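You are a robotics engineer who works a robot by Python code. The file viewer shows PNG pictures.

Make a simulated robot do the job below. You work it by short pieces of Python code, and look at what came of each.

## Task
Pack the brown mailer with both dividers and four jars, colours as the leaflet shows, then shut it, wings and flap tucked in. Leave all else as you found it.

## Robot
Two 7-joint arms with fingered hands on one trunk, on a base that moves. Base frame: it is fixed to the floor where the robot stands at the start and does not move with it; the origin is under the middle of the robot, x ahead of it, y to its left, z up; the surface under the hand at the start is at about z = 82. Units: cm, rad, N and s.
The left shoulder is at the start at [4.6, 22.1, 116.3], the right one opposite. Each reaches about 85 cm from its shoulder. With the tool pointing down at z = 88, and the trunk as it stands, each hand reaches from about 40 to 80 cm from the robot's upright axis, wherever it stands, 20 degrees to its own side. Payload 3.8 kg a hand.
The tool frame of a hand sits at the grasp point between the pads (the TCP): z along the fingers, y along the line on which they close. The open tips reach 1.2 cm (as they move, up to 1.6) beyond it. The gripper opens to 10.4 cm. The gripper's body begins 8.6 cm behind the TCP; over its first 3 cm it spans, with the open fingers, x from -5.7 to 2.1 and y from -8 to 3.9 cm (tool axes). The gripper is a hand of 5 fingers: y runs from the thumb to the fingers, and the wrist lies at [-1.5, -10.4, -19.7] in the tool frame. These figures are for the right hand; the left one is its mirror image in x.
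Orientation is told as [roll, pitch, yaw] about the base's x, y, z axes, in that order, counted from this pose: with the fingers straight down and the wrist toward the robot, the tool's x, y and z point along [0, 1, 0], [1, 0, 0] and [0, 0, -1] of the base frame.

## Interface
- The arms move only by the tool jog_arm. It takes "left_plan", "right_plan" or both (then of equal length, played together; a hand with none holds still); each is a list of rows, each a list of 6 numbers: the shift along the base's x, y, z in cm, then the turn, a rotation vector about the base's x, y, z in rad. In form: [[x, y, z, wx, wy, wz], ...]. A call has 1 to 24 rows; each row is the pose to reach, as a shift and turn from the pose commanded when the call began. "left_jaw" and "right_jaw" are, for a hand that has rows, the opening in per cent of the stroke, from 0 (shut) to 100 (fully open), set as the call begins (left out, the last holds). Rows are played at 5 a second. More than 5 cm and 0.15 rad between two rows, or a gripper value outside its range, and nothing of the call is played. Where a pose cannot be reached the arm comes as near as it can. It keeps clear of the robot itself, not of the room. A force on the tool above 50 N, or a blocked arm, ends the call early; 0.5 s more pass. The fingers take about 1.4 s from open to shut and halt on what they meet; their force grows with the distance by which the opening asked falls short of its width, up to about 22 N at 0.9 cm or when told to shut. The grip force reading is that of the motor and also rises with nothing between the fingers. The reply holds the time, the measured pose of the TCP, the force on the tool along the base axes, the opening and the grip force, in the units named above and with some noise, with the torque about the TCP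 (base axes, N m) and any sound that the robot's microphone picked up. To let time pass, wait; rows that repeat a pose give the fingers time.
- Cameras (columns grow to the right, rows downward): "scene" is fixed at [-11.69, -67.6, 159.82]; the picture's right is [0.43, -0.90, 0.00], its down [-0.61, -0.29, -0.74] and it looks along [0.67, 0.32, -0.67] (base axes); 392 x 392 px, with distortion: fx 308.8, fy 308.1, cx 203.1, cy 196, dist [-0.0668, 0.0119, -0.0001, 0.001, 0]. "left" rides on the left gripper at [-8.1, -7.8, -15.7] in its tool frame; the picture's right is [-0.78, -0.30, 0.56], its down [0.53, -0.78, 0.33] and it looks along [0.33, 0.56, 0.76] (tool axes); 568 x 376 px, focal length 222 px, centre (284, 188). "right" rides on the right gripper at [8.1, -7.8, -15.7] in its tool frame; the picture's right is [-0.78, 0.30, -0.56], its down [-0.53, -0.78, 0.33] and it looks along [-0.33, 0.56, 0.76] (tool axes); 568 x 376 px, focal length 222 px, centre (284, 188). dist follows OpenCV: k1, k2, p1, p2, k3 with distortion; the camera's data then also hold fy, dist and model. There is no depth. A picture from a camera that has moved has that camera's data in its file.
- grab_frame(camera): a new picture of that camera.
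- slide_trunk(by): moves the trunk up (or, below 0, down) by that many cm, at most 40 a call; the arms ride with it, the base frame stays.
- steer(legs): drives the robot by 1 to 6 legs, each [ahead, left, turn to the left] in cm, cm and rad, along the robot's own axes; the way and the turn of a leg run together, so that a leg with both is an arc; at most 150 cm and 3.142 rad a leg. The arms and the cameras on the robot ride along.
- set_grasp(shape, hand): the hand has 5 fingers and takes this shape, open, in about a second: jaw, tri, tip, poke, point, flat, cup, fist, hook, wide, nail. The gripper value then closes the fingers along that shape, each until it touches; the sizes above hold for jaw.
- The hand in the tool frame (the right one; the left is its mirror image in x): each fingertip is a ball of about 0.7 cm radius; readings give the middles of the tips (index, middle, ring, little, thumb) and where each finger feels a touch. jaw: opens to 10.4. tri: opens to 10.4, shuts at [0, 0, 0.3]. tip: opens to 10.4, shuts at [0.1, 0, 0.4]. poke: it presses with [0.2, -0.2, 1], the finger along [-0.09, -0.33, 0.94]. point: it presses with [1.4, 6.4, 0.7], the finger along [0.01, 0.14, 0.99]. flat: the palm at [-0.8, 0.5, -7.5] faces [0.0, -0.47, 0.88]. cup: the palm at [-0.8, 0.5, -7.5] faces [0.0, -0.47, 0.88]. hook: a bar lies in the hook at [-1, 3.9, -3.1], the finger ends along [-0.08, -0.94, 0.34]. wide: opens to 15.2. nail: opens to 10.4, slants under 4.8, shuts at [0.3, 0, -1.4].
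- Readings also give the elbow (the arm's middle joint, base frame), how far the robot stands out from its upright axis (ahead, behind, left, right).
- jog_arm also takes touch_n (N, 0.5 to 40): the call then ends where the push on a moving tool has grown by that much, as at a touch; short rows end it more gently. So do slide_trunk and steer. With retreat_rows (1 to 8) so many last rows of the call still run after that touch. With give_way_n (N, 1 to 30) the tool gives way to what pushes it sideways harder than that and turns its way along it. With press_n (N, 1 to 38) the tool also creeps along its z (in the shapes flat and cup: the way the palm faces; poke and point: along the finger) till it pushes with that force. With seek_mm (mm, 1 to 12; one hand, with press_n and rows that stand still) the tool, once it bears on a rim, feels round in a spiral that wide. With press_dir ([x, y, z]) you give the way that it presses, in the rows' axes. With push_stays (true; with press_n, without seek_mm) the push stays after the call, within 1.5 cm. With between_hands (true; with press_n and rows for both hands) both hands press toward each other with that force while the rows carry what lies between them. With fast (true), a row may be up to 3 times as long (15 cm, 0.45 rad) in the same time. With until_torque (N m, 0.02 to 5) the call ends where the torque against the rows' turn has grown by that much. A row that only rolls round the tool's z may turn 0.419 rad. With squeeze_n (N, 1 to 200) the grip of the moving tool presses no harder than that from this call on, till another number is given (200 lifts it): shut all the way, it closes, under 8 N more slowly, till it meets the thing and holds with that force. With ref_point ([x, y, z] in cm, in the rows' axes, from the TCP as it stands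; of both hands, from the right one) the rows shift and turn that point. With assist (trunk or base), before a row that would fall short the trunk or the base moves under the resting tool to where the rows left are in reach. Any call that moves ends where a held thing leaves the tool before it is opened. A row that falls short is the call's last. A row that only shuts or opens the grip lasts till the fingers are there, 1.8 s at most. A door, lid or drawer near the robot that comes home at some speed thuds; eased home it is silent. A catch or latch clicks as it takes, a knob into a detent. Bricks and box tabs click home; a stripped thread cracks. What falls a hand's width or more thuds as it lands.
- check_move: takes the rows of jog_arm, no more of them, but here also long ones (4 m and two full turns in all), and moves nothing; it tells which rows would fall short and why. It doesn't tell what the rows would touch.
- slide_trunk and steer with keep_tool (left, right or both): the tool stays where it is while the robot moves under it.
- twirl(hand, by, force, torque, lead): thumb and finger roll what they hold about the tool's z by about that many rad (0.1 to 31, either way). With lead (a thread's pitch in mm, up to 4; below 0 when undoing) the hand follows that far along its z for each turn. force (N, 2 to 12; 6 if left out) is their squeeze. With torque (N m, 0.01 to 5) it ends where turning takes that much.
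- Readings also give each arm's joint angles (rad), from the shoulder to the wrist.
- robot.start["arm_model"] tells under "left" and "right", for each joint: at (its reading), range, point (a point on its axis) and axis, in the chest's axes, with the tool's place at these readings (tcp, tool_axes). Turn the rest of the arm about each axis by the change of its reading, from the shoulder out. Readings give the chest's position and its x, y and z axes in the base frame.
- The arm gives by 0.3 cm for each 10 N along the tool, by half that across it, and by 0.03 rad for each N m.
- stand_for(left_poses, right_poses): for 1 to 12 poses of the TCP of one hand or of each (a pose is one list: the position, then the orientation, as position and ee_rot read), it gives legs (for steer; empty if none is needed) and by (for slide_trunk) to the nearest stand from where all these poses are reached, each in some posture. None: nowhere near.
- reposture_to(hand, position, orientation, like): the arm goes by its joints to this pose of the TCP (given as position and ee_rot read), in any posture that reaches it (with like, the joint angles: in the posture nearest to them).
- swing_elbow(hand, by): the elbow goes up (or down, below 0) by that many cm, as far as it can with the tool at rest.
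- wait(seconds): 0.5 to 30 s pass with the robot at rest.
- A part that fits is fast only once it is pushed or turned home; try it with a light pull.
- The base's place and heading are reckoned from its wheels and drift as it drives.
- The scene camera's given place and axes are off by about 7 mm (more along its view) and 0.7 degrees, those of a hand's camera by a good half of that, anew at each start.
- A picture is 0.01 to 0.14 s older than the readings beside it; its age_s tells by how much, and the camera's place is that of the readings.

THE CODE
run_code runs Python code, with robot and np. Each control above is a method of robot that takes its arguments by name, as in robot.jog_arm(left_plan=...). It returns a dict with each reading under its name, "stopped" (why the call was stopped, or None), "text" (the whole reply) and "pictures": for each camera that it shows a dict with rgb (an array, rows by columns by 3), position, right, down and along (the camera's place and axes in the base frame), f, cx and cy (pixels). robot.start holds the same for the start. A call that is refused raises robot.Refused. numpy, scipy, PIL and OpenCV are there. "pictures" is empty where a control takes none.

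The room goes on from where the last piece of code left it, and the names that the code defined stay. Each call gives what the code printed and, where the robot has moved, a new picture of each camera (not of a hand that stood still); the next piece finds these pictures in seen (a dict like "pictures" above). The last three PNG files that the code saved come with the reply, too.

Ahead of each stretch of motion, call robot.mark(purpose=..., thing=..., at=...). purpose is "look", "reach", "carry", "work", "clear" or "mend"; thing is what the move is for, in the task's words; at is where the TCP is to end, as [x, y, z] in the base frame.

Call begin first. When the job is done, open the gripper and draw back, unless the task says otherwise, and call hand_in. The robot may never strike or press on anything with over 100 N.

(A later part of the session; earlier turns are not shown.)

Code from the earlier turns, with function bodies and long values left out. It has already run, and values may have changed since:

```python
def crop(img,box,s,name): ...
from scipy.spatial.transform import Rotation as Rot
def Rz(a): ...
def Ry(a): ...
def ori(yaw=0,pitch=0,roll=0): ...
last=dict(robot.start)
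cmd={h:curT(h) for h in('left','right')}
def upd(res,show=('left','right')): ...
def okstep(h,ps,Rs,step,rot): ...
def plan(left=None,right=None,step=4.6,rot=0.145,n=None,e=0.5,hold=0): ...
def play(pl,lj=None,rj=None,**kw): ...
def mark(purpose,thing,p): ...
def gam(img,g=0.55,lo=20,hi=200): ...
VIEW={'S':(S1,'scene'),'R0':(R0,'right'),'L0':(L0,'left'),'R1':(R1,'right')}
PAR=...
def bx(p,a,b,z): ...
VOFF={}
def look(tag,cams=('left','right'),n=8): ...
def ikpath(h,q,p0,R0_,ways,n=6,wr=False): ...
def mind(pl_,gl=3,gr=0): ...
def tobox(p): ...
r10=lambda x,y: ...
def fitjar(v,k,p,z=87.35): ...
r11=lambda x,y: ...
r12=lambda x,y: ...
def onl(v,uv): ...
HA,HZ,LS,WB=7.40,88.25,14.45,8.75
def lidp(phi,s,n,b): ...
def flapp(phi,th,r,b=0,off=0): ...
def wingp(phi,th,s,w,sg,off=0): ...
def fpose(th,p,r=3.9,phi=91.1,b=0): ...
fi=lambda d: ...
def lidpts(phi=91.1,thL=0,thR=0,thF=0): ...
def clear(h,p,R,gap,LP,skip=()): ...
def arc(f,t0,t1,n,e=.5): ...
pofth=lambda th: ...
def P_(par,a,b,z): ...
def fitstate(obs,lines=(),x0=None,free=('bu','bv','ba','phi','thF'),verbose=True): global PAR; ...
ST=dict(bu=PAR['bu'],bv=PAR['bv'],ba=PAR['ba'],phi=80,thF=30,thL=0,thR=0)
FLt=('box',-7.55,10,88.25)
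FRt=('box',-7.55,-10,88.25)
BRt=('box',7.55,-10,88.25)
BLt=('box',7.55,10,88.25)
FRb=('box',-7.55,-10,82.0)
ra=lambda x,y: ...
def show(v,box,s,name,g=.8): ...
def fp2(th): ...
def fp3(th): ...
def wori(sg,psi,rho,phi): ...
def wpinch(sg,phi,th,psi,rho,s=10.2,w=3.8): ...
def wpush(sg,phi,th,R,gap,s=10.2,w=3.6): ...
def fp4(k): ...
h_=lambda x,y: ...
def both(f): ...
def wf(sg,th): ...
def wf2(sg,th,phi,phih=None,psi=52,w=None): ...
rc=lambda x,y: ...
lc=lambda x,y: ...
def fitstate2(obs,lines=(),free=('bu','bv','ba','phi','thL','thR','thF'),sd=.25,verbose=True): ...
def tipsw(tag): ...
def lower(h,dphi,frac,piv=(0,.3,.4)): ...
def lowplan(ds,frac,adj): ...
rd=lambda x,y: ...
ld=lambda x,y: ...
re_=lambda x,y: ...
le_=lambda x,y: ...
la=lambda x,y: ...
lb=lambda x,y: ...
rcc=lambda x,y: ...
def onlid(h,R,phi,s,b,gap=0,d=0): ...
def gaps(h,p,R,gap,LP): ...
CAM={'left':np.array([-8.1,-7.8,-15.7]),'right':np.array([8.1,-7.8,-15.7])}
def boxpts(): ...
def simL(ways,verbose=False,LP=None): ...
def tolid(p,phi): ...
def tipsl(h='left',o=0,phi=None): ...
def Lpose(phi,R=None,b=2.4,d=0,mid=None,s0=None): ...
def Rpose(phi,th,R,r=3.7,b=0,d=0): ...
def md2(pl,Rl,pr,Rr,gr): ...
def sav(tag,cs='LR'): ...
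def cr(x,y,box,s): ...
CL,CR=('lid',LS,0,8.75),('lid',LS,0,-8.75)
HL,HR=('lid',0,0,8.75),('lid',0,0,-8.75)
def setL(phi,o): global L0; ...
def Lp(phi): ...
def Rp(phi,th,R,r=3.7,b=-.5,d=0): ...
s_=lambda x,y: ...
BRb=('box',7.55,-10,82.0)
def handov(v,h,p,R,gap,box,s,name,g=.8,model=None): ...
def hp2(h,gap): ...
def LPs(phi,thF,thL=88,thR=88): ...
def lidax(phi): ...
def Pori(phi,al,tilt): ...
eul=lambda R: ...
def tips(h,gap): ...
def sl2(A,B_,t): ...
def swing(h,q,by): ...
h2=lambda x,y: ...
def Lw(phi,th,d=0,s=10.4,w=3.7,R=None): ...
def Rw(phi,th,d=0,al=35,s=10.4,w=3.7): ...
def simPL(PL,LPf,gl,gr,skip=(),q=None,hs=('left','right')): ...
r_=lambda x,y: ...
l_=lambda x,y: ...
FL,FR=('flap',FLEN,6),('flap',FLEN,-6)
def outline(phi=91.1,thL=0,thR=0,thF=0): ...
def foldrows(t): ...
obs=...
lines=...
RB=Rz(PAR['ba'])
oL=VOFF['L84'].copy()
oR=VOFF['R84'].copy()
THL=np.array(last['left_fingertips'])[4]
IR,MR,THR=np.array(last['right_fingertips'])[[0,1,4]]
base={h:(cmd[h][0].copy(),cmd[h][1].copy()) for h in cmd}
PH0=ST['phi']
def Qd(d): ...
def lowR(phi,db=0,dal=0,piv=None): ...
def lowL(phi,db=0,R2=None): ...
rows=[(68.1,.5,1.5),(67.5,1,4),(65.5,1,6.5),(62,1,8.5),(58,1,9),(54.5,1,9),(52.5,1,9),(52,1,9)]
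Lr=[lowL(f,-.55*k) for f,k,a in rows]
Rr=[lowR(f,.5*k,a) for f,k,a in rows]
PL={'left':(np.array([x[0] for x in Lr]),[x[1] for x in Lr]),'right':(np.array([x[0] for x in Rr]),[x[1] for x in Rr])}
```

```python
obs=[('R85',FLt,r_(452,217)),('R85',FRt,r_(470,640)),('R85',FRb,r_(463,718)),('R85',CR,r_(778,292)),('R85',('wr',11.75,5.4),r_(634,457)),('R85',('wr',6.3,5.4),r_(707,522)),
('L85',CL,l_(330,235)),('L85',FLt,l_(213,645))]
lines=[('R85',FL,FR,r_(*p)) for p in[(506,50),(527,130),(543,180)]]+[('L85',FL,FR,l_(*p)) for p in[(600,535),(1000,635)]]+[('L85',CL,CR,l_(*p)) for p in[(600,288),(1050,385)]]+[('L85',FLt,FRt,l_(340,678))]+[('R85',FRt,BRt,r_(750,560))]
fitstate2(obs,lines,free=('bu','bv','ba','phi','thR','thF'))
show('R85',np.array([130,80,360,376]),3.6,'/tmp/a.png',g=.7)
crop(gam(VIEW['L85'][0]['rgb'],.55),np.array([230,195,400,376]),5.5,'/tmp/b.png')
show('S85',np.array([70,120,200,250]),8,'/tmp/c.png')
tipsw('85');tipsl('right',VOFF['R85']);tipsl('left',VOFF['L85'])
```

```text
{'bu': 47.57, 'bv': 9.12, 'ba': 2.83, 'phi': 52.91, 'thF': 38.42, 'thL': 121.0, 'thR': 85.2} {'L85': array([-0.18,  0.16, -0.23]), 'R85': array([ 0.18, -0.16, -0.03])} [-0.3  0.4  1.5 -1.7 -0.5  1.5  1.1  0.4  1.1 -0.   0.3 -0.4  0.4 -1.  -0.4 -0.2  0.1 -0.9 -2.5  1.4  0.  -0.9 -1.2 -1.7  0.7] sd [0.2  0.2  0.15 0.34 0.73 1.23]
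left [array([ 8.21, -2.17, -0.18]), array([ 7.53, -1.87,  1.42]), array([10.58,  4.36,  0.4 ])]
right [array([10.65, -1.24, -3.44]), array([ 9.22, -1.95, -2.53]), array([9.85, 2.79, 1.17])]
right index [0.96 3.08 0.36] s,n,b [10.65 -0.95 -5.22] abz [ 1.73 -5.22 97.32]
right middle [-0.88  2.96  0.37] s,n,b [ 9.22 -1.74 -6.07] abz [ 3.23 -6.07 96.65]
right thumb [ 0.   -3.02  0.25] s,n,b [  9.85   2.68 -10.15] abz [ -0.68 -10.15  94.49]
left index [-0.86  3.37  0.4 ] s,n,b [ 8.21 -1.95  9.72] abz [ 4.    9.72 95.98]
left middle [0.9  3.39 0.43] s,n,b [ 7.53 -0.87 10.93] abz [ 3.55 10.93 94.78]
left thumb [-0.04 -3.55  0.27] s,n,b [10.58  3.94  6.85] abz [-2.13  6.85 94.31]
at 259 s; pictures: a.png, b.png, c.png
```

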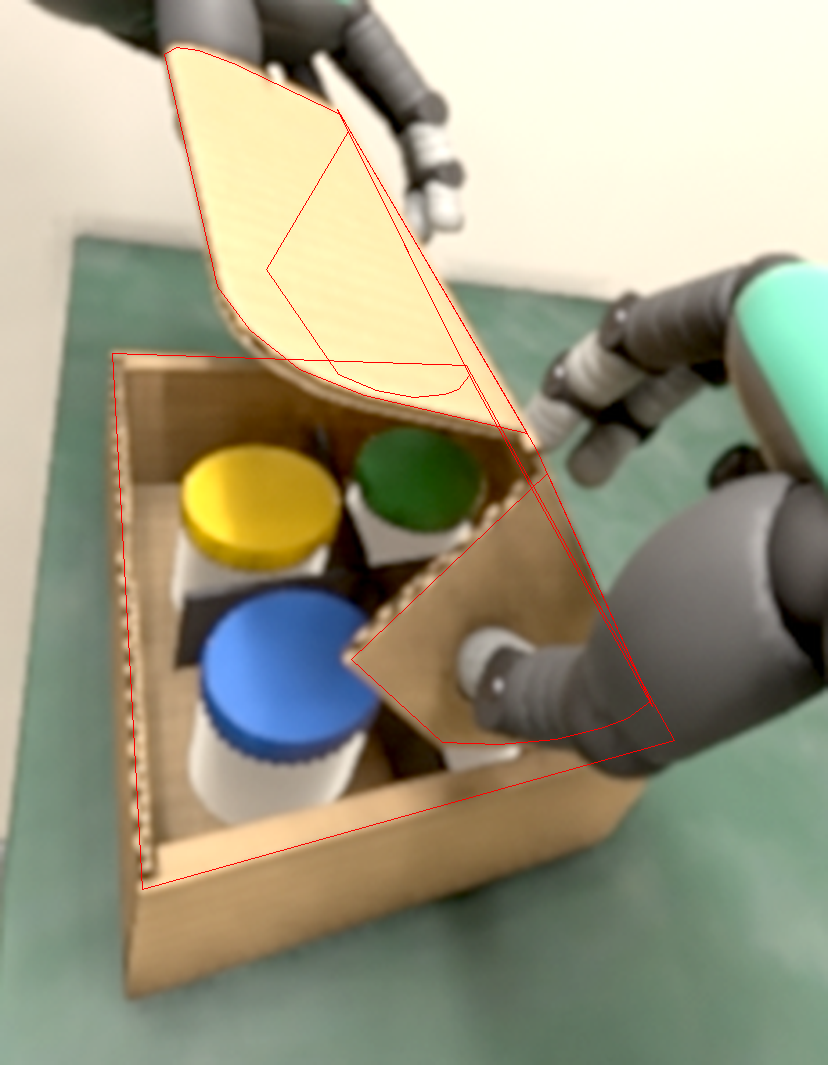

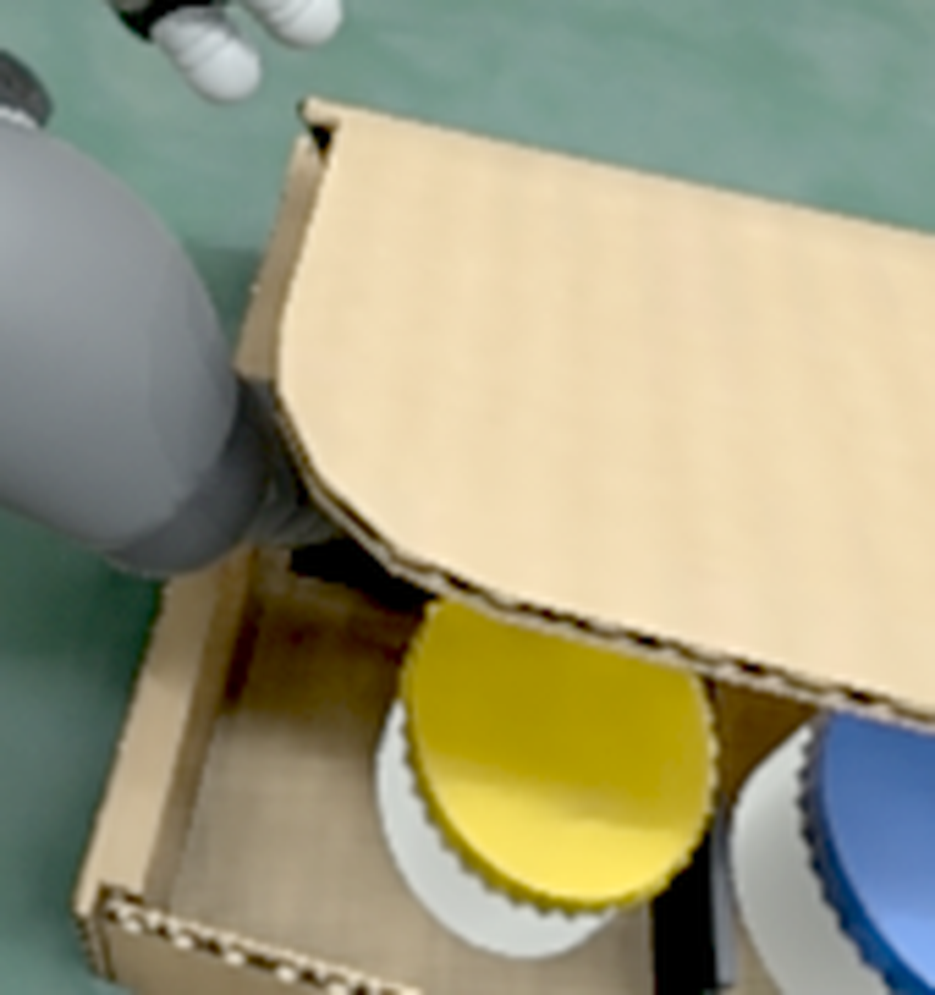

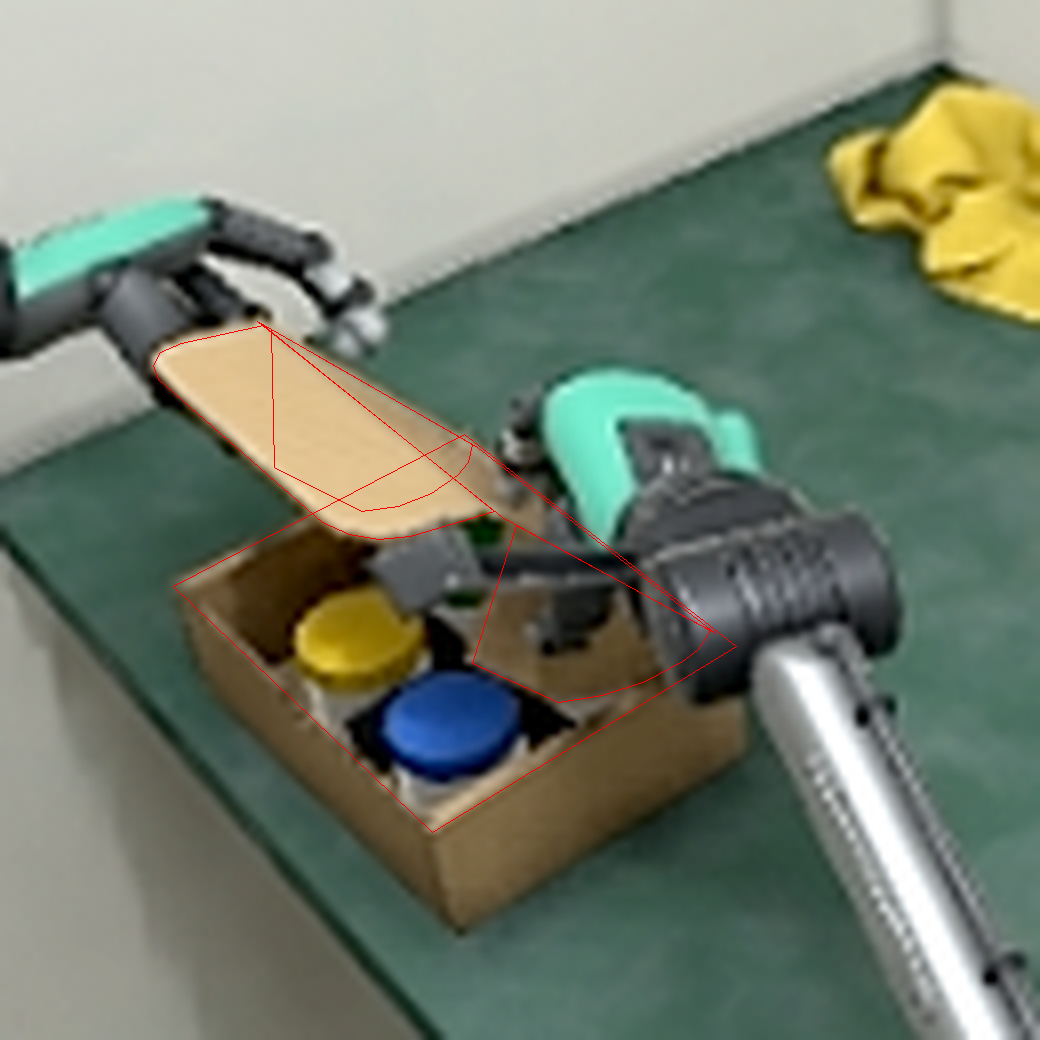

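```python
RB=Rz(PAR['ba']);BOXP=boxpts();oL=np.array([-.1,.16,-.22]);oR=np.array([.12,-.14,-.03])
THL=np.array(last['left_fingertips'])[4];IR,MR,THR=np.array(last['right_fingertips'])[[0,1,4]]
base={h:(cmd[h][0].copy(),cmd[h][1].copy()) for h in cmd};PH0=ST['phi']
GQ=4.9
def Qpose(phi,th,r=3.8,b=1.2,yaw=0,gap=GQ,dF=0,dT=0,o=None,tipsF=None,tipT=None,verbose=False):
    "left hand: thumb on flap at r, finger tips on lid; dF,dT = clearances"
    I_,M_,T_=tips('left',gap);F_=(I_+M_)/2 if tipsF is None else tipsF;T_=T_ if tipT is None else tipT
    t=flapp(phi,th,r,b,.95+dT)
    def f(x):
        R=RB@ori(yaw,x,0);return tolid(t+R@(F_-T_),phi)[1]+.95+dF
    from scipy.optimize import brentq
    pt=brentq(f,-45,75-phi);R=RB@ori(yaw,pt,0);p=t-R@T_
    if verbose: print('pitch',round(pt,1),'finger',tolid(p+R@F_,phi).round(2),'thumb abz',tobox(t).round(2))
    return p-(oL if o is None else o),R
for phi,th,r in((35,40,4.2),(31,60,4.1),(29,85,3.9),(27,108,3.7),(18,107,3.7)):
    p,R=Qpose(phi,th,r,verbose=True);print('   ',clear('left',p+oL,R,GQ,LPs(phi,th),skip=('tip','ttip')),md2(p,R,*lowR(phi,0,4,IR),4.6))
pL,RL=cmd['left'];qL=np.array(last['left_joint angles'])
tq=lambda a,b,z,R:(bx(PAR,a,b,z)-R@THL-oL,R)
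QA=Qpose(35,39,4.2,dF=1.0,dT=1.0)
waysL=[tq(-2.4,9.8,94.0,RL),tq(-3.4,12.6,94.6,sl2(RL,QA[1],.08)),tq(-6,12.2,100.3,sl2(RL,QA[1],.45)),tq(-8,6,101,sl2(RL,QA[1],.85)),QA]
PLl=plan(left=waysL);n=len(PLl['left'][0]);print(n)
phis=np.interp(np.arange(n),[-1,0,1,n-5],[52.9,52.5,51,35])
Rr=[lowR(f,0,4*min(1,(i+1)/3),IR) for i,f in enumerate(phis)]
PL={'left':PLl['left'],'right':(np.array([x[0] for x in Rr]),[x[1] for x in Rr])}
simPL(PL,lambda i:LPs(phis[i],39),5.4,4.6,hs=('left',))
simPL(PL,lambda i:LPs(phis[i],39),5.4,4.6,hs=('right',),skip=('tip',))
print([clear('left',p+oL,R,5.4,LPs(53,39))[0] for p,R in zip(*PL['left'])],mind(PL,5.4,4.6))
```

```text
pitch -8.0 finger [12.52 -0.95  1.09] thumb abz [-8.7   1.2  97.12]
    (0.8, 'fing', 'lid') (3.8, 'fing', 'fing')
pitch 7.6 finger [12.27 -0.95  1.09] thumb abz [-9.03  1.2  94.54]
    (0.9, 'fing', 'lid') (3.8, 'fing', 'fing')
pitch 18.5 finger [11.36 -0.95  1.09] thumb abz [-8.21  1.2  92.55]
    (0.9, 'fing', 'lid') (3.6, 'fing', 'fing')
pitch 20.6 finger [ 9.85 -0.95  1.09] thumb abz [-6.99  1.2  91.3 ]
    (0.8, 'thumb', 'flap') (3.4, 'fing', 'fing')
pitch 29.6 finger [ 9.92 -0.95  1.1 ] thumb abz [-7.36  1.2  89.03]
    (0.8, 'thumb', 'flap') (3.4, 'fing', 'fing')
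10
l 0 [ 0.6 10.9 94.8] (-0.7, 'ttip', 'wl') [ 0.53  0.75 -0.41  1.94  0.77 -0.85  1.  ] 0.0 e [-2. 28. 97.] w [ 29.  25. 106.]
l 1 [-0.2 14.  95.1] (2.4, 'ttip', 'wl') [ 0.55  0.82 -0.39  1.9   0.91 -0.85  0.88] 0.0 e [-3. 30. 98.] w [ 29.  28. 107.]
l 2 [-1.1 14.4 96.7] (3.2, 'ttip', 'wl') [ 0.63  0.86 -0.4   1.91  0.97 -0.96  0.81] 0.0 e [ -2.  31. 100.] w [ 29.  28. 110.]
l 3 [-2.  13.9 99.4] (3.5, 'ttip', 'flap') [ 0.76  0.87 -0.44  1.92  1.02 -1.12  0.74] 0.0 e [ -1.  31. 102.] w [ 29.  28. 115.]
l 4 [ -2.7  13.2 100.9] (4.0, 'ttip', 'flap') [ 0.88  0.85 -0.49  1.91  1.04 -1.27  0.68] 0.0 e [  1.  32. 103.] w [ 30.  27. 118.]
l 5 [ -3.4  11.1 101. ] (3.8, 'ttip', 'flap') [ 0.97  0.81 -0.57  1.92  1.02 -1.39  0.64] 0.0 e [  3.  31. 104.] w [ 31.  24. 119.]
l 6 [ -4.1   8.2 101.1] (3.5, 'ttip', 'flap') [ 1.05  0.74 -0.66  1.94  0.99 -1.51  0.63] 0.0 e [  6.  31. 104.] w [ 32.  20. 121.]
l 7 [ -4.6   5.5 101. ] (3.6, 'ttip', 'flap') [ 1.12  0.67 -0.74  1.95  0.96 -1.6   0.63] 0.0 e [  8.  30. 105.] w [ 33.  16. 121.]
l 8 [-5.1  3.  99.6] (2.4, 'ttip', 'flap') [ 1.13  0.62 -0.8   1.96  0.92 -1.64  0.65] 0.0 e [  9.  29. 105.] w [ 34.  13. 120.]
l 9 [-5.5  1.1 98.2] (1.1, 'ttip', 'flap') [ 1.14  0.58 -0.86  1.97  0.88 -1.67  0.67] 0.0 e [ 10.  28. 104.] w [ 34.  11. 119.]
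r 0 [ 1.  -8.2 96.1] (0.7, 'ttip', 'wr') [ 0.91  0.9  -0.9   1.97  1.25 -0.62  0.26] 0.0 e [ 35. -48. 103.] w [ 47. -18. 108.]
r 1 [ 0.8 -8.2 96. ] (0.7, 'ttip', 'wr') [ 0.91  0.9  -0.91  1.97  1.25 -0.62  0.23] 0.0 e [ 35. -48. 103.] w [ 47. -18. 108.]
r 2 [ 0.3 -8.2 95.5] (0.8, 'ttip', 'wr') [ 0.9   0.91 -0.91  2.01  1.18 -0.61  0.22] 0.0 e [ 35. -48. 103.] w [ 46. -18. 108.]
r 3 [-0.2 -8.2 95. ] (0.8, 'ttip', 'wr') [ 0.87  0.92 -0.91  2.05  1.07 -0.58  0.25] 0.0 e [ 34. -49. 103.] w [ 45. -18. 107.]
r 4 [-0.6 -8.2 94.5] (0.8, 'ttip', 'wr') [ 0.82  0.92 -0.9   2.08  0.95 -0.55  0.27] 0.0 e [ 34. -49. 102.] w [ 43. -18. 106.]
r 5 [-1.  -8.2 93.9] (0.8, 'ttip', 'wr') [ 0.77  0.92 -0.89  2.11  0.83 -0.53  0.29] 0.0 e [ 33. -49. 102.] w [ 42. -18. 105.]
r 6 [-1.  -8.2 93.9] (0.8, 'ttip', 'wr') [ 0.77  0.92 -0.89  2.11  0.83 -0.53  0.29] 0.0 e [ 33. -49. 102.] w [ 42. -18. 105.]
r 7 [-1.  -8.2 93.9] (0.8, 'ttip', 'wr') [ 0.77  0.92 -0.89  2.11  0.83 -0.53  0.29] 0.0 e [ 33. -49. 102.] w [ 42. -18. 105.]
r 8 [-1.  -8.2 93.9] (0.8, 'ttip', 'wr') [ 0.77  0.92 -0.89  2.11  0.83 -0.53  0.29] 0.0 e [ 33. -49. 102.] w [ 42. -18. 105.]
r 9 [-1.  -8.2 93.9] (0.8, 'ttip', 'wr') [ 0.77  0.92 -0.89  2.11  0.83 -0.53  0.29] 0.0 e [ 33. -49. 102.] w [ 42. -18. 105.]
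[-0.7, 2.4, 3.1, 3.9, 3.1, 1.4, -0.1, -0.3, -0.7, -0.5] [13.1 16.2 16.7 16.8 16.9 15.1 11.9  9.   6.4  4.2]
at 259 s; pictures: none, as the robot has not moved
```

```python
RW=ori(30,8,-24)
waysL=[tq(-2.4,9.8,94.0,RL),tq(-3.4,11.9,94.6,sl2(RL,RW,.25)),tq(-6.3,11.8,98,RW)]
PLl=plan(left=waysL,n=9,e=.3);n=len(PLl['left'][0]);print(n)
phis=np.array([52.9,52.5,51,48,44,40,36.5,34.5,34])
Rr=[lowR(f,0,4*min(1,(i+1)/3),IR) for i,f in enumerate(phis)]
PL={'left':PLl['left'],'right':(np.array([x[0] for x in Rr]),[x[1] for x in Rr])}
simPL(PL,lambda i:LPs(phis[i],39),5.4,4.6,hs=('left',))
QA=Qpose(34,39,4.2,dF=.9,dT=.9,yaw=5)
q,info=ikpath('left',qL,pL,RL,list(zip(*PL['left']))+[tq(-8,6,99,sl2(RW,QA[1],.5)),QA]+[Qpose(*x,yaw=5) for x in((31,60,4.1),(29,85,3.9),(27,108,3.7),(18,107,3.7))],n=2);print(q,fi(info))
print([okstep(h,*PL[h],4.6,.148) for h in PL])
```

```text
9
l 0 [ 0.8 10.  94.9] (-0.8, 'thumb', 'wl') [ 0.54  0.73 -0.42  1.95  0.74 -0.86  1.02] 0.0 e [-2. 28. 97.] w [ 29.  24. 106.]
l 1 [ 0.6 11.3 94.8] (-0.4, 'ttip', 'wl') [ 0.53  0.76 -0.41  1.93  0.78 -0.84  0.99] 0.0 e [-2. 28. 97.] w [ 29.  25. 106.]
l 2 [ 0.1 12.8 94.9] (1.1, 'ttip', 'wl') [ 0.54  0.79 -0.4   1.92  0.82 -0.86  0.95] 0.0 e [-3. 29. 98.] w [ 29.  27. 107.]
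l 3 [-0.6 13.8 95.4] (2.2, 'ttip', 'wl') [ 0.56  0.83 -0.4   1.93  0.84 -0.91  0.94] 0.0 e [-3. 30. 99.] w [ 29.  27. 108.]
l 4 [-1.2 13.8 96. ] (2.4, 'ttip', 'wl') [ 0.59  0.84 -0.41  1.96  0.83 -0.97  0.94] 0.0 e [-3. 30. 99.] w [ 28.  26. 110.]
l 5 [-1.8 13.8 96.6] (2.6, 'ttip', 'wl') [ 0.62  0.86 -0.42  1.99  0.82 -1.04  0.95] 0.0 e [ -2.  30. 100.] w [ 28.  26. 111.]
l 6 [-2.4 13.8 97.4] (2.8, 'ttip', 'lid') [ 0.65  0.87 -0.43  2.01  0.81 -1.1   0.95] 0.0 e [ -2.  31. 100.] w [ 28.  25. 112.]
l 7 [-2.9 13.7 98.1] (2.9, 'ttip', 'flap') [ 0.69  0.87 -0.44  2.03  0.81 -1.16  0.95] 0.0 e [ -2.  31. 101.] w [ 28.  25. 114.]
l 8 [-3.3 13.5 98.7] (3.1, 'ttip', 'flap') [ 0.72  0.87 -0.46  2.04  0.8  -1.22  0.95] 0.0 e [ -1.  31. 101.] w [ 28.  24. 115.]
[ 0.63  0.81 -0.93  2.26 -0.04 -1.05  1.03] {'err': 0.0, 'tr': 6.2, 'ev': 31.0, 'ez': 96.0, 'j6': 0.84, 'mg': 0.25}
[True, True]
at 259 s; pictures: none, as the robot has not moved
```

```python
mark('work','lid of the mailer',PL['right'][0][-1])
r=play(PL,touch_n=6)
look('86',['left','right','scene'])
VOFF['L86']=oL.copy();VOFF['R86']=oR.copy();ST.update(phi=34,thL=88,thR=88)
show('R86',np.array([50,60,400,376]),3,'/tmp/a.png',g=.8)
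show('L86',np.array([168,130,568,376]),2.8,'/tmp/b.png')
print(last['left_fingertips'],last['right_fingertips']);tipsl('right',oR)
```

```text
left p [43.76 22.36 98.84] eul [-23.8  -7.7  30.3] F [ 0.34 -0.29  0.4 ] tq [0.01, 0.01, 0.05] gap 5.38 grip 0.2 elb [ -1.  31. 101.] q [0.726, 0.867, -0.454, 2.049, 0.799, -1.232, 0.956]
right p [46.81  1.06 93.6 ] eul [  0.9 -31.7  70. ] F [ 0.58 -0.08  1.8 ] tq [0.09, 0.02, 0.01] gap 4.65 grip 0.0 elb [ 33. -49. 102.] q [0.799, 0.93, -0.932, 2.122, 0.778, -0.529, 0.335]
  | right_touch: [[1.28, 2.93, 0.98], -, -, -, -]
  | left joints allow a turn about the tool's z of: [3.491, -2.269]
  | right joints allow a turn about the tool's z of: [2.094, -0.175]
  | stops so far: 1
[[-0.86, 3.37, 0.4], [0.9, 3.39, 0.43], [2.53, -0.65, -5.52], [3.55, -0.74, -6.18], [-0.04, -3.55, 0.27]] [[0.93, 3.01, 0.38], [-0.88, 2.96, 0.37], [-2.49, -0.66, -5.4], [-3.61, -0.76, -6.08], [0.02, -3.13, 0.34]]
right index [0.93 3.01 0.38] s,n,b [10.51 -0.86 -5.26] abz [-0.84 -5.26 94.84]
right middle [-0.88  2.96  0.37] s,n,b [ 9.12 -1.75 -5.99] abz [ 0.82 -5.99 94.8 ]
right thumb [ 0.02 -3.13  0.34] s,n,b [  9.71   2.47 -10.44] abz [ -2.03 -10.44  91.64]
at 263 s; pictures: scene, right, left, a.png, b.png
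```

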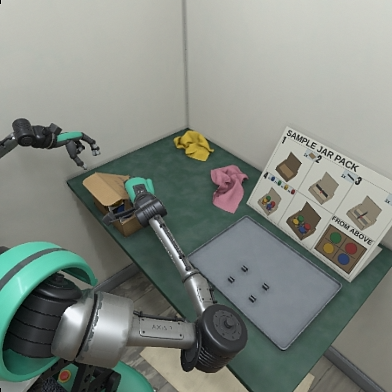

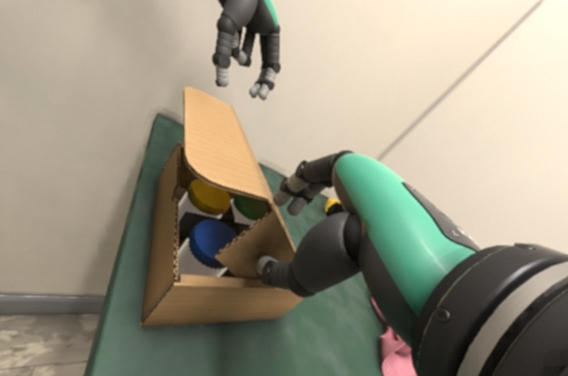

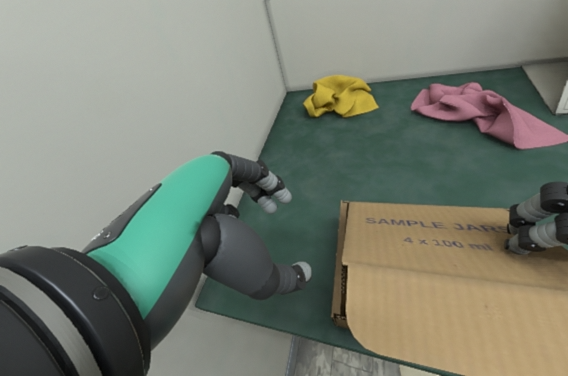

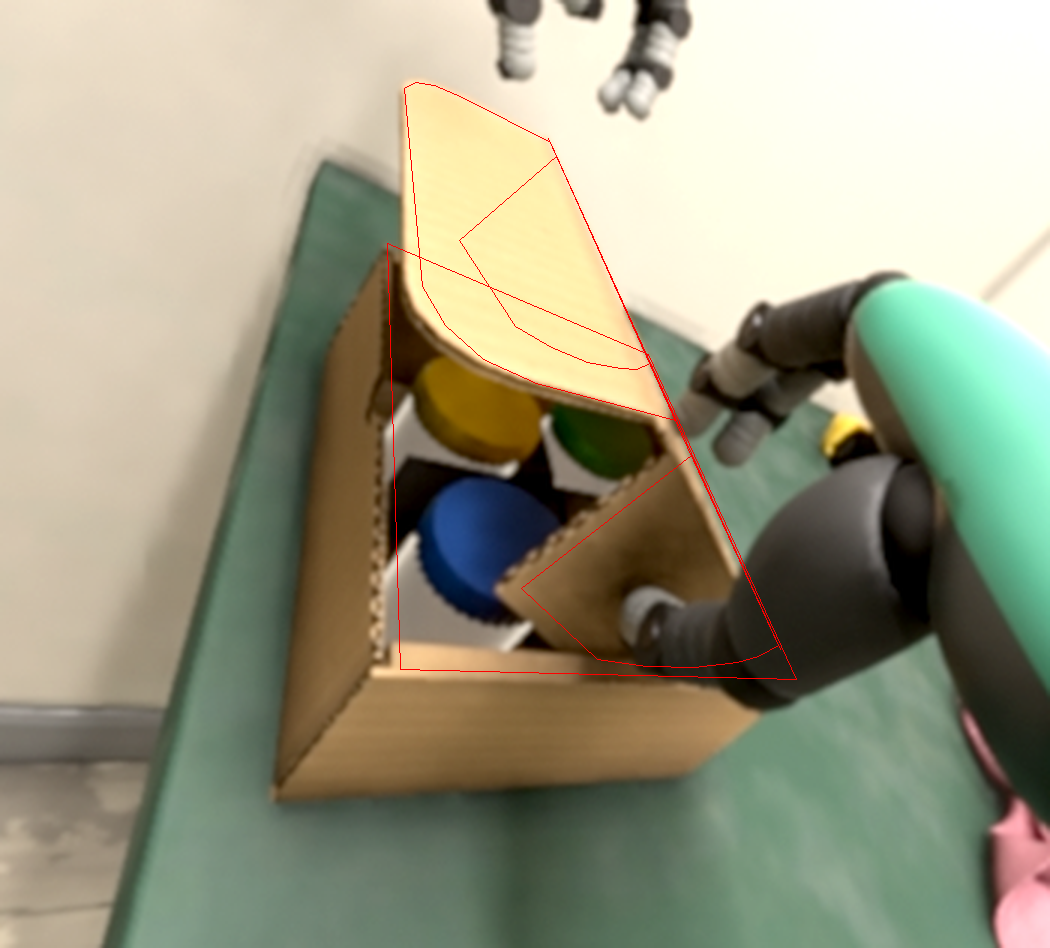

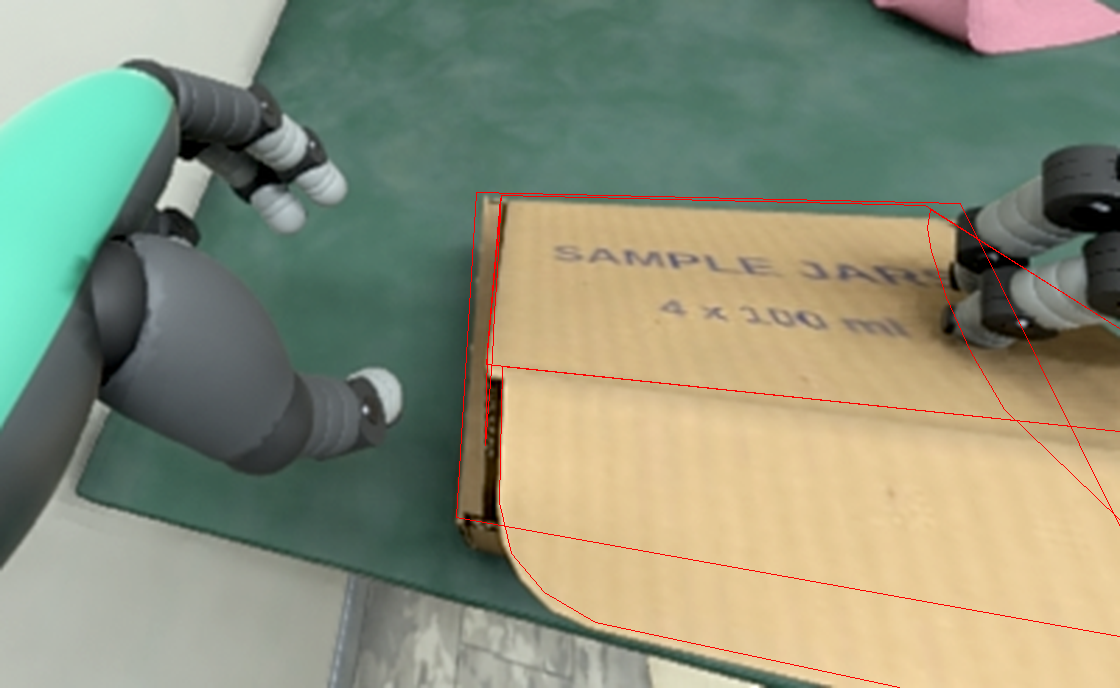

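```python
r_=lambda x,y:cr(x,y,(50,60),3)
obs=[('R86',FLt,r_(386,250)),('R86',FRt,r_(368,675)),('R86',FRb,r_(275,800)),('R86',BRb,r_(690,775)),('R86',CR,r_(672,422)),('R86',('wr',11.75,5.4),r_(497,590)),
('L86',CL,l_(487,372)),('L86',FLt,l_(459,520)),('L86',BLt,l_(485,197))]
lines=[('R86',FL,FR,r_(*p)) for p in[(402,110),(404,265)]]+[('L86',FL,FR,l_(*p)) for p in[(620,632),(820,682)]]+[('L86',CL,CR,l_(*p)) for p in[(800,407),(1080,442)]]+[('L86',HL,HR,l_(*p)) for p in[(700,208),(900,218)]]
fitstate2(obs,lines,free=('bu','bv','ba','phi','thR','thF'))
show('R86',np.array([50,60,400,376]),3,'/tmp/a.png',g=.8)
show('L86',np.array([300,180,568,376]),4,'/tmp/b.png')
tipsl('right',VOFF['R86'])
```

```text
{'bu': 47.23, 'bv': 8.84, 'ba': 1.29, 'phi': 34.65, 'thF': 39.47, 'thL': 88.0, 'thR': 87.58} {'L86': array([-0.12,  0.11,  0.06]), 'R86': array([ 0.12, -0.11, -0.01])} [-0.3 -2.1  1.4 -0.7 -2.1  0.5 -0.6 -0.2 -0.4  2.9  2.4 -0.2  0.9 -2.  -0.8  0.2 -0.2 -0.3  0.1 -0.1 -0.2  0.1  0.  -0.5 -0.3 -0.2] sd [0.19 0.19 0.15 0.21 0.82 1.8 ]
right index [0.93 3.01 0.38] s,n,b [10.13 -1.04 -4.97] abz [-0.35 -4.97 94.86]
right middle [-0.88  2.96  0.37] s,n,b [ 8.73 -1.95 -5.66] abz [ 1.33 -5.66 94.82]
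right thumb [ 0.02 -3.13  0.34] s,n,b [  9.18   2.2  -10.18] abz [ -1.4  -10.18  91.66]
at 263 s; pictures: a.png, b.png
```

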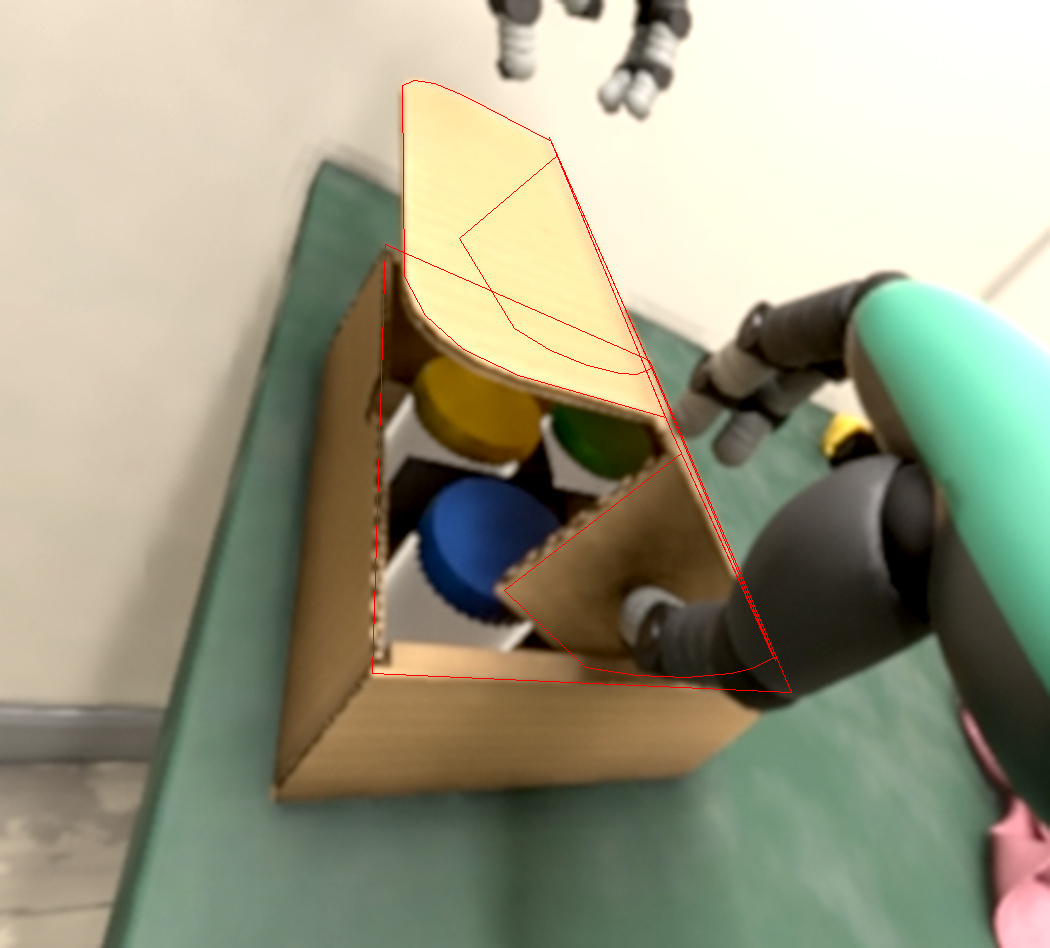

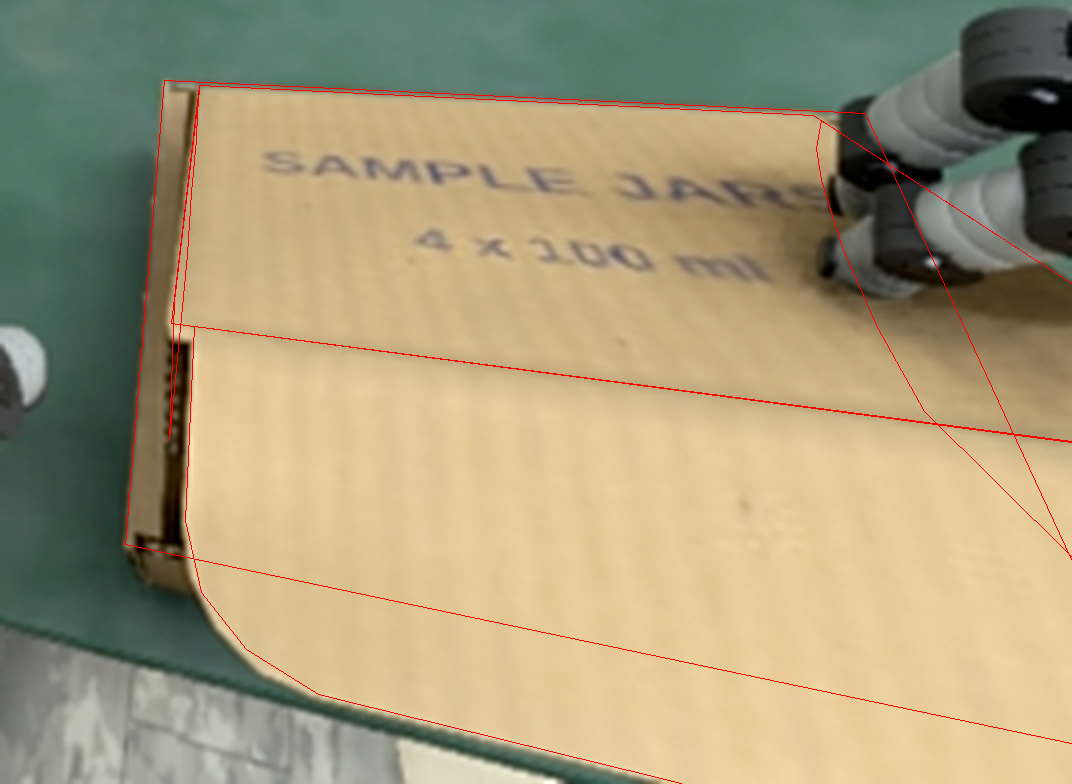

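```python
RB=Rz(PAR['ba']);BOXP=boxpts();oL=np.array([-.1,.12,-.08]);oR=np.array([.12,-.11,0])
pL,RL=cmd['left'];qL=np.array(last['left_joint angles']);pR,RR=cmd['right'];qR=np.array(last['right_joint angles'])
BQ=.4
QA=Qpose(34.6,39.5,4.3,b=BQ,dF=.9,dT=.9,verbose=True);QB=Qpose(33.5,42,4.3,b=BQ,verbose=True)
waysL=[tq(-8,7,99.2,sl2(RL,QA[1],.5)),QA]
PL=plan(left=waysL);PL['right']=(np.array([pR]*len(PL['left'][0])),[RR]*len(PL['left'][0]))
simPL(PL,lambda i:LPs(34.6,39.5),5.4,4.6,hs=('left',));print([md2(p,R,pR,RR,4.6) for p,R in zip(*PL['left'])])
def md3(pl,Rl,gl,pr,Rr,gr):
    Pl,rl_,Nl=hp2('left',gl);Pr,rr_,Nr=hp2('right',gr)
    D=np.linalg.norm((pl+Pl@Rl.T)[:,None]-(pr+Pr@Rr.T)[None],axis=2)-rl_[:,None]-rr_[None]
    i,j=np.unravel_index(D.argmin(),D.shape);return round(float(D[i,j]),1),str(Nl[i]),str(Nr[j])
print(md3(*QA,5,pR,RR,4.6),md3(*QB,5,pR,RR,4.6))
def boxpts():
    P=[]
    for a in np.linspace(-7.6,7.6,31):
        for b in (-9.85,-9.45,-9.05,9.05,9.45,9.85): P.append(bx(PAR,a,b,88.1))
    for b in np.linspace(-9.85,9.85,41):
        for a in (-7.45,-7.25,7.45):
            for z in np.arange(82,88.2,.6).tolist()+[88.1]:
                if a<0 and abs(b)<1.6 and z>87.3: continue
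                P.append(bx(PAR,a,b,z))
    for a in np.linspace(-7.45,7.45,31):
        for z in np.arange(82,88.2,.6):
            for b in(-9.85,9.85): P.append(bx(PAR,a,b,z))
    return np.array(P)
BOXP=boxpts()
for g,yaw,pit,rol in[(7,84,15,0),(7,84,20,-10),(6,83,20,-15),(7,82,15,15),(6,80,25,10)]:
    I_,M_,T_=tips('right',g);R=RB@ori(yaw,pit,rol);p=bx(PAR,7.6+.75,3.5,86.6)-R@I_
    q,info=ikpath('right',qR,pR,RR,[(pR+[1,-1,2],RR),(bx(PAR,9,-5,94),sl2(RR,R,.7)),(p,R)])
    print(g,yaw,pit,rol,'thumb',tobox(p+R@T_).round(2),clear('right',p,R,g,LPs(33,42),skip=('tip','ttip')),md3(*QB,5,p,R,g),md3(*Qpose(27,108,3.7,b=BQ),5,p,R,g),q.round(2),fi(info))
```

```text
pitch -5.2 finger [13.31 -1.85  0.29] thumb abz [-8.94  0.4  97.93]
pitch -4.5 finger [12.63 -0.95  0.29] thumb abz [-9.04  0.4  96.53]
l 0 [-3.6 12.5 99.2] (2.6, 'ttip', 'flap') [ 0.78  0.85 -0.48  2.05  0.83 -1.28  0.9 ] 0.0 e [ -0.  31. 102.] w [ 28.  23. 116.]
l 1 [-4.1 10.5 99.5] (1.9, 'ttip', 'flap') [ 0.85  0.82 -0.54  2.05  0.85 -1.37  0.83] 0.0 e [  2.  31. 102.] w [ 29.  21. 117.]
l 2 [-4.6  7.9 99.6] (2.0, 'ttip', 'flap') [ 0.94  0.77 -0.62  2.05  0.87 -1.47  0.76] 0.0 e [  4.  31. 102.] w [ 30.  19. 118.]
l 3 [-5.   5.  99.3] (1.9, 'ttip', 'flap') [ 1.01  0.7  -0.7   2.04  0.87 -1.56  0.71] 0.0 e [  6.  30. 103.] w [ 31.  16. 119.]
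l 4 [-5.4  2.3 98.6] (1.5, 'ttip', 'flap') [ 1.06  0.63 -0.78  2.03  0.86 -1.63  0.67] 0.0 e [  9.  29. 103.] w [ 32.  12. 119.]
l 5 [-5.6  0.3 98. ] (1.0, 'ttip', 'flap') [ 1.09  0.57 -0.83  2.01  0.85 -1.67  0.65] 0.0 e [ 10.  28. 103.] w [ 33.  10. 119.]
[(15.3, 'tip', 'fing'), (13.4, 'tip', 'fing'), (10.9, 'tip', 'fing'), (8.2, 'fing', 'fing'), (5.4, 'fing', 'fing'), (3.1, 'fing', 'fing')]
(2.7, 'fing', 'fing') (2.5, 'fing', 'fing')
7 84 15 0 thumb [ 8.46 -4.83 84.39] (-0.6, 'thumb', 'lid') (7.4, 'fing', 'fing') (5.9, 'fing', 'fing') [ 1.14  0.46 -1.09  1.27  1.49 -0.79 -0.59] {'err': 0.0, 'tr': 3.9, 'ev': -35.0, 'ez': 102.0, 'j6': 0.51, 'mg': 0.38}
7 84 20 -10 thumb [ 8.46 -4.66 83.84] (-1.2, 'thumb', 'box') (6.2, 'fing', 'fing') (4.5, 'fing', 'fing') [ 1.09  0.55 -1.15  1.44  1.27 -0.58 -0.44] {'err': 0.0, 'tr': 3.4, 'ev': -38.0, 'ez': 102.0, 'j6': 0.51, 'mg': 0.38}
6 83 20 -15 thumb [ 8.41 -3.76 84.26] (-1.0, 'thumb', 'lid') (5.0, 'fing', 'body') (3.9, 'fing', 'fing') [ 1.08  0.55 -1.17  1.51  1.01 -0.55 -0.24] {'err': 0.0, 'tr': 3.0, 'ev': -38.0, 'ez': 102.0, 'j6': 0.51, 'mg': 0.38}
7 82 15 15 thumb [ 8.15 -4.76 84.15] (-0.1, 'thumb', 'box') (9.3, 'fing', 'fing') (7.9, 'fing', 'fing') [ 1.15  0.34 -0.99  0.99  1.73 -0.98 -0.75] {'err': 0.0, 'tr': 4.8, 'ev': -31.0, 'ez': 102.0, 'j6': 0.51, 'mg': 0.38}
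6 80 25 10 thumb [ 8.12 -3.35 83.26] (-0.6, 'thumb', 'lid') (8.5, 'fing', 'fing') (7.0, 'fing', 'fing') [ 1.02  0.42 -0.96  1.16  1.75 -0.76 -0.83] {'err': 0.0, 'tr': 4.5, 'ev': -35.0, 'ez': 100.0, 'j6': 0.51, 'mg': 0.38}
at 263 s; pictures: none, as the robot has not moved
```

```python
I_,M_,T_=tips('right',4.6)
for yaw,pit,rol in[(95,15,10),(100,15,10),(100,25,10),(95,25,15),(100,20,5),(105,25,5),(95,30,20),(90,20,20)]:
    R=RB@ori(yaw,pit,rol);p=bx(PAR,7.6+.75,.4,86.9)-R@I_
    q,info=ikpath('right',qR,pR,RR,[(pR+[1,-1,2],RR),(bx(PAR,9,-5,93),sl2(RR,R,.7)),(p,R)])
    g,N=gaps('right',p,R,4.6,LPs(33,42))
    print(yaw,pit,rol,'thumb',tobox(p+R@T_).round(1),'mid',tobox(p+R@M_).round(1),'fing',g[N=='fing'][:11].round(1),'thumb',g[N=='thumb'].min().round(1),md3(*Qpose(27,108,3.7,b=BQ),5,p,R,4.6),q.round(2),info['j6'].round(2),'cam',tobox(p+R@CAM['right']).round(0))
```

```text
95 15 10 thumb [ 9.8 -5.4 85.2] mid [10.1  0.6 86.6] fing [0.1 0.2 0.2 0.6 1.4 2.2 2.2 3.  3.8 4.7 5.6] thumb 1.6 (7.8, 'fing', 'fing') [ 1.22  0.3  -0.98  0.84  1.8  -1.15 -1.03] 0.51 cam [  5. -15. 101.]
100 15 10 thumb [10.3 -5.3 85.2] mid [10.   0.8 86.6] fing [0.1 0.1 0.1 0.6 1.3 2.1 2.1 3.  3.9 4.8 5.7] thumb 2.2 (7.9, 'fing', 'fing') [ 1.27  0.21 -0.97  0.65  1.83 -1.25 -1.18] 0.51 cam [  7. -15. 101.]
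100 25 10 thumb [10.3 -4.9 84.2] mid [10.   0.8 86.6] fing [0.1 0.2 0.2 0.7 1.4 2.3 2.3 3.  3.8 4.6 5.3] thumb 2.1 (8.2, 'fing', 'fing') [ 1.21  0.22 -0.88  0.61  1.95 -1.25 -1.34] 0.5 cam [  7. -17.  98.]
95 25 15 thumb [ 9.8 -5.  84.1] mid [10.   0.7 86.5] fing [0.2 0.3 0.3 0.8 1.6 2.4 2.4 3.1 3.9 4.7 5.5] thumb 1.7 (8.5, 'fing', 'fing') [ 1.19  0.22 -0.87  0.62  1.96 -1.24 -1.26] 0.5 cam [  7. -17.  98.]
100 20 5 thumb [10.3 -5.1 84.7] mid [10.1  0.8 86.8] fing [0.  0.  0.  0.5 1.3 2.  2.  2.8 3.6 4.4 5.2] thumb 2.1 (7.5, 'fing', 'fing') [ 1.18  0.31 -0.94  0.85  1.86 -1.14 -1.2 ] 0.51 cam [  5. -16.  99.]
105 25 5 thumb [10.7 -4.7 84.2] mid [10.   0.9 86.8] fing [0.  0.  0.  0.6 1.3 2.1 2.1 2.8 3.6 4.4 5.1] thumb 2.6 (7.8, 'fing', 'fing') [ 1.21  0.21 -0.89  0.61  1.94 -1.26 -1.42] 0.49 cam [  7. -17.  97.]
95 30 20 thumb [ 9.7 -4.7 83.5] mid [10.   0.8 86.4] fing [0.2 0.4 0.4 1.  1.7 2.5 2.5 3.2 4.  4.7 5.4] thumb 1.7 (8.9, 'fing', 'fing') [ 1.3   0.06 -0.81  0.2   2.03 -1.39 -1.47] 0.49 cam [  9. -18.  97.]
90 20 20 thumb [ 9.3 -5.3 84.5] mid [10.   0.6 86.3] fing [0.2 0.4 0.4 1.  1.7 2.5 2.5 3.3 4.1 4.9 5.8] thumb 1.2 (8.9, 'fing', 'fing') [ 1.21  0.23 -0.9   0.64  1.91 -1.23 -1.1 ] 0.51 cam [  7. -16. 100.]
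at 263 s; pictures: none, as the robot has not moved
```

```python
PL=plan(left=waysL);ps,Rs=PL['left']
mid=(QA[0]*.4+QB[0]*.6)
PL={'left':(np.vstack([ps,mid,QB[0]]),list(Rs)+[QB[1],QB[1]])}
mark('reach','flap and lid',QB[0])
r=play(PL,lj=47);upd(r,show=('right',))
look('87',['left','right','scene'])
VOFF['L87']=oL.copy();VOFF['R87']=oR.copy();ST.update(phi=33.5,thF=42)
show('R87',np.array([50,0,400,376]),2.6,'/tmp/a.png',g=.8)
show('L87',np.array([168,130,568,376]),2.8,'/tmp/b.png')
tipsl('left',oL)
```

```text
left p [41.73  8.78 96.72] eul [-0.1  4.8  1.3] F [-0.39 -0.6   1.2 ] tq [-0.03, -0.06, 0.02] gap 4.88 grip 0.2 elb [  9.  28. 102.] q [1.061, 0.585, -0.838, 2.026, 0.824, -1.642, 0.654]
  | left_touch: [-, [0.85, 3.01, 1.17], -, -, -]
  | right_touch: [[1.18, 2.46, 0.81], -, -, -, -]
  | left joints allow a turn about the tool's z of: [3.316, -2.443]
  | stops so far: 1
right p [46.71  1.19 93.5 ] eul [  0.9 -31.6  70. ] F [ 0.26 -0.87  1.3 ] tq [0.02, 0.02, -0.03] gap 4.41 grip 0.1 elb [ 33. -49. 102.] q [0.799, 0.93, -0.934, 2.121, 0.78, -0.527, 0.332]
  | left_touch: [-, [0.85, 3.01, 1.17], -, -, -]
  | right_touch: [[1.18, 2.46, 0.81], -, -, -, -]
  | left joints allow a turn about the tool's z of: [3.316, -2.443]
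  | stops so far: 1
left index [-0.93  3.25  0.31] s,n,b [12.46 -1.11 -0.74] abz [-2.38 -0.74 96.06]
left middle [0.91 3.06 0.44] s,n,b [12.57 -0.91  1.1 ] abz [-2.58  1.1  95.94]
left thumb [ 0.   -3.26  0.34] s,n,b [18.16  2.04  0.18] abz [-8.87  0.18 96.57]
at 265 s; pictures: scene, left, a.png, b.png
```

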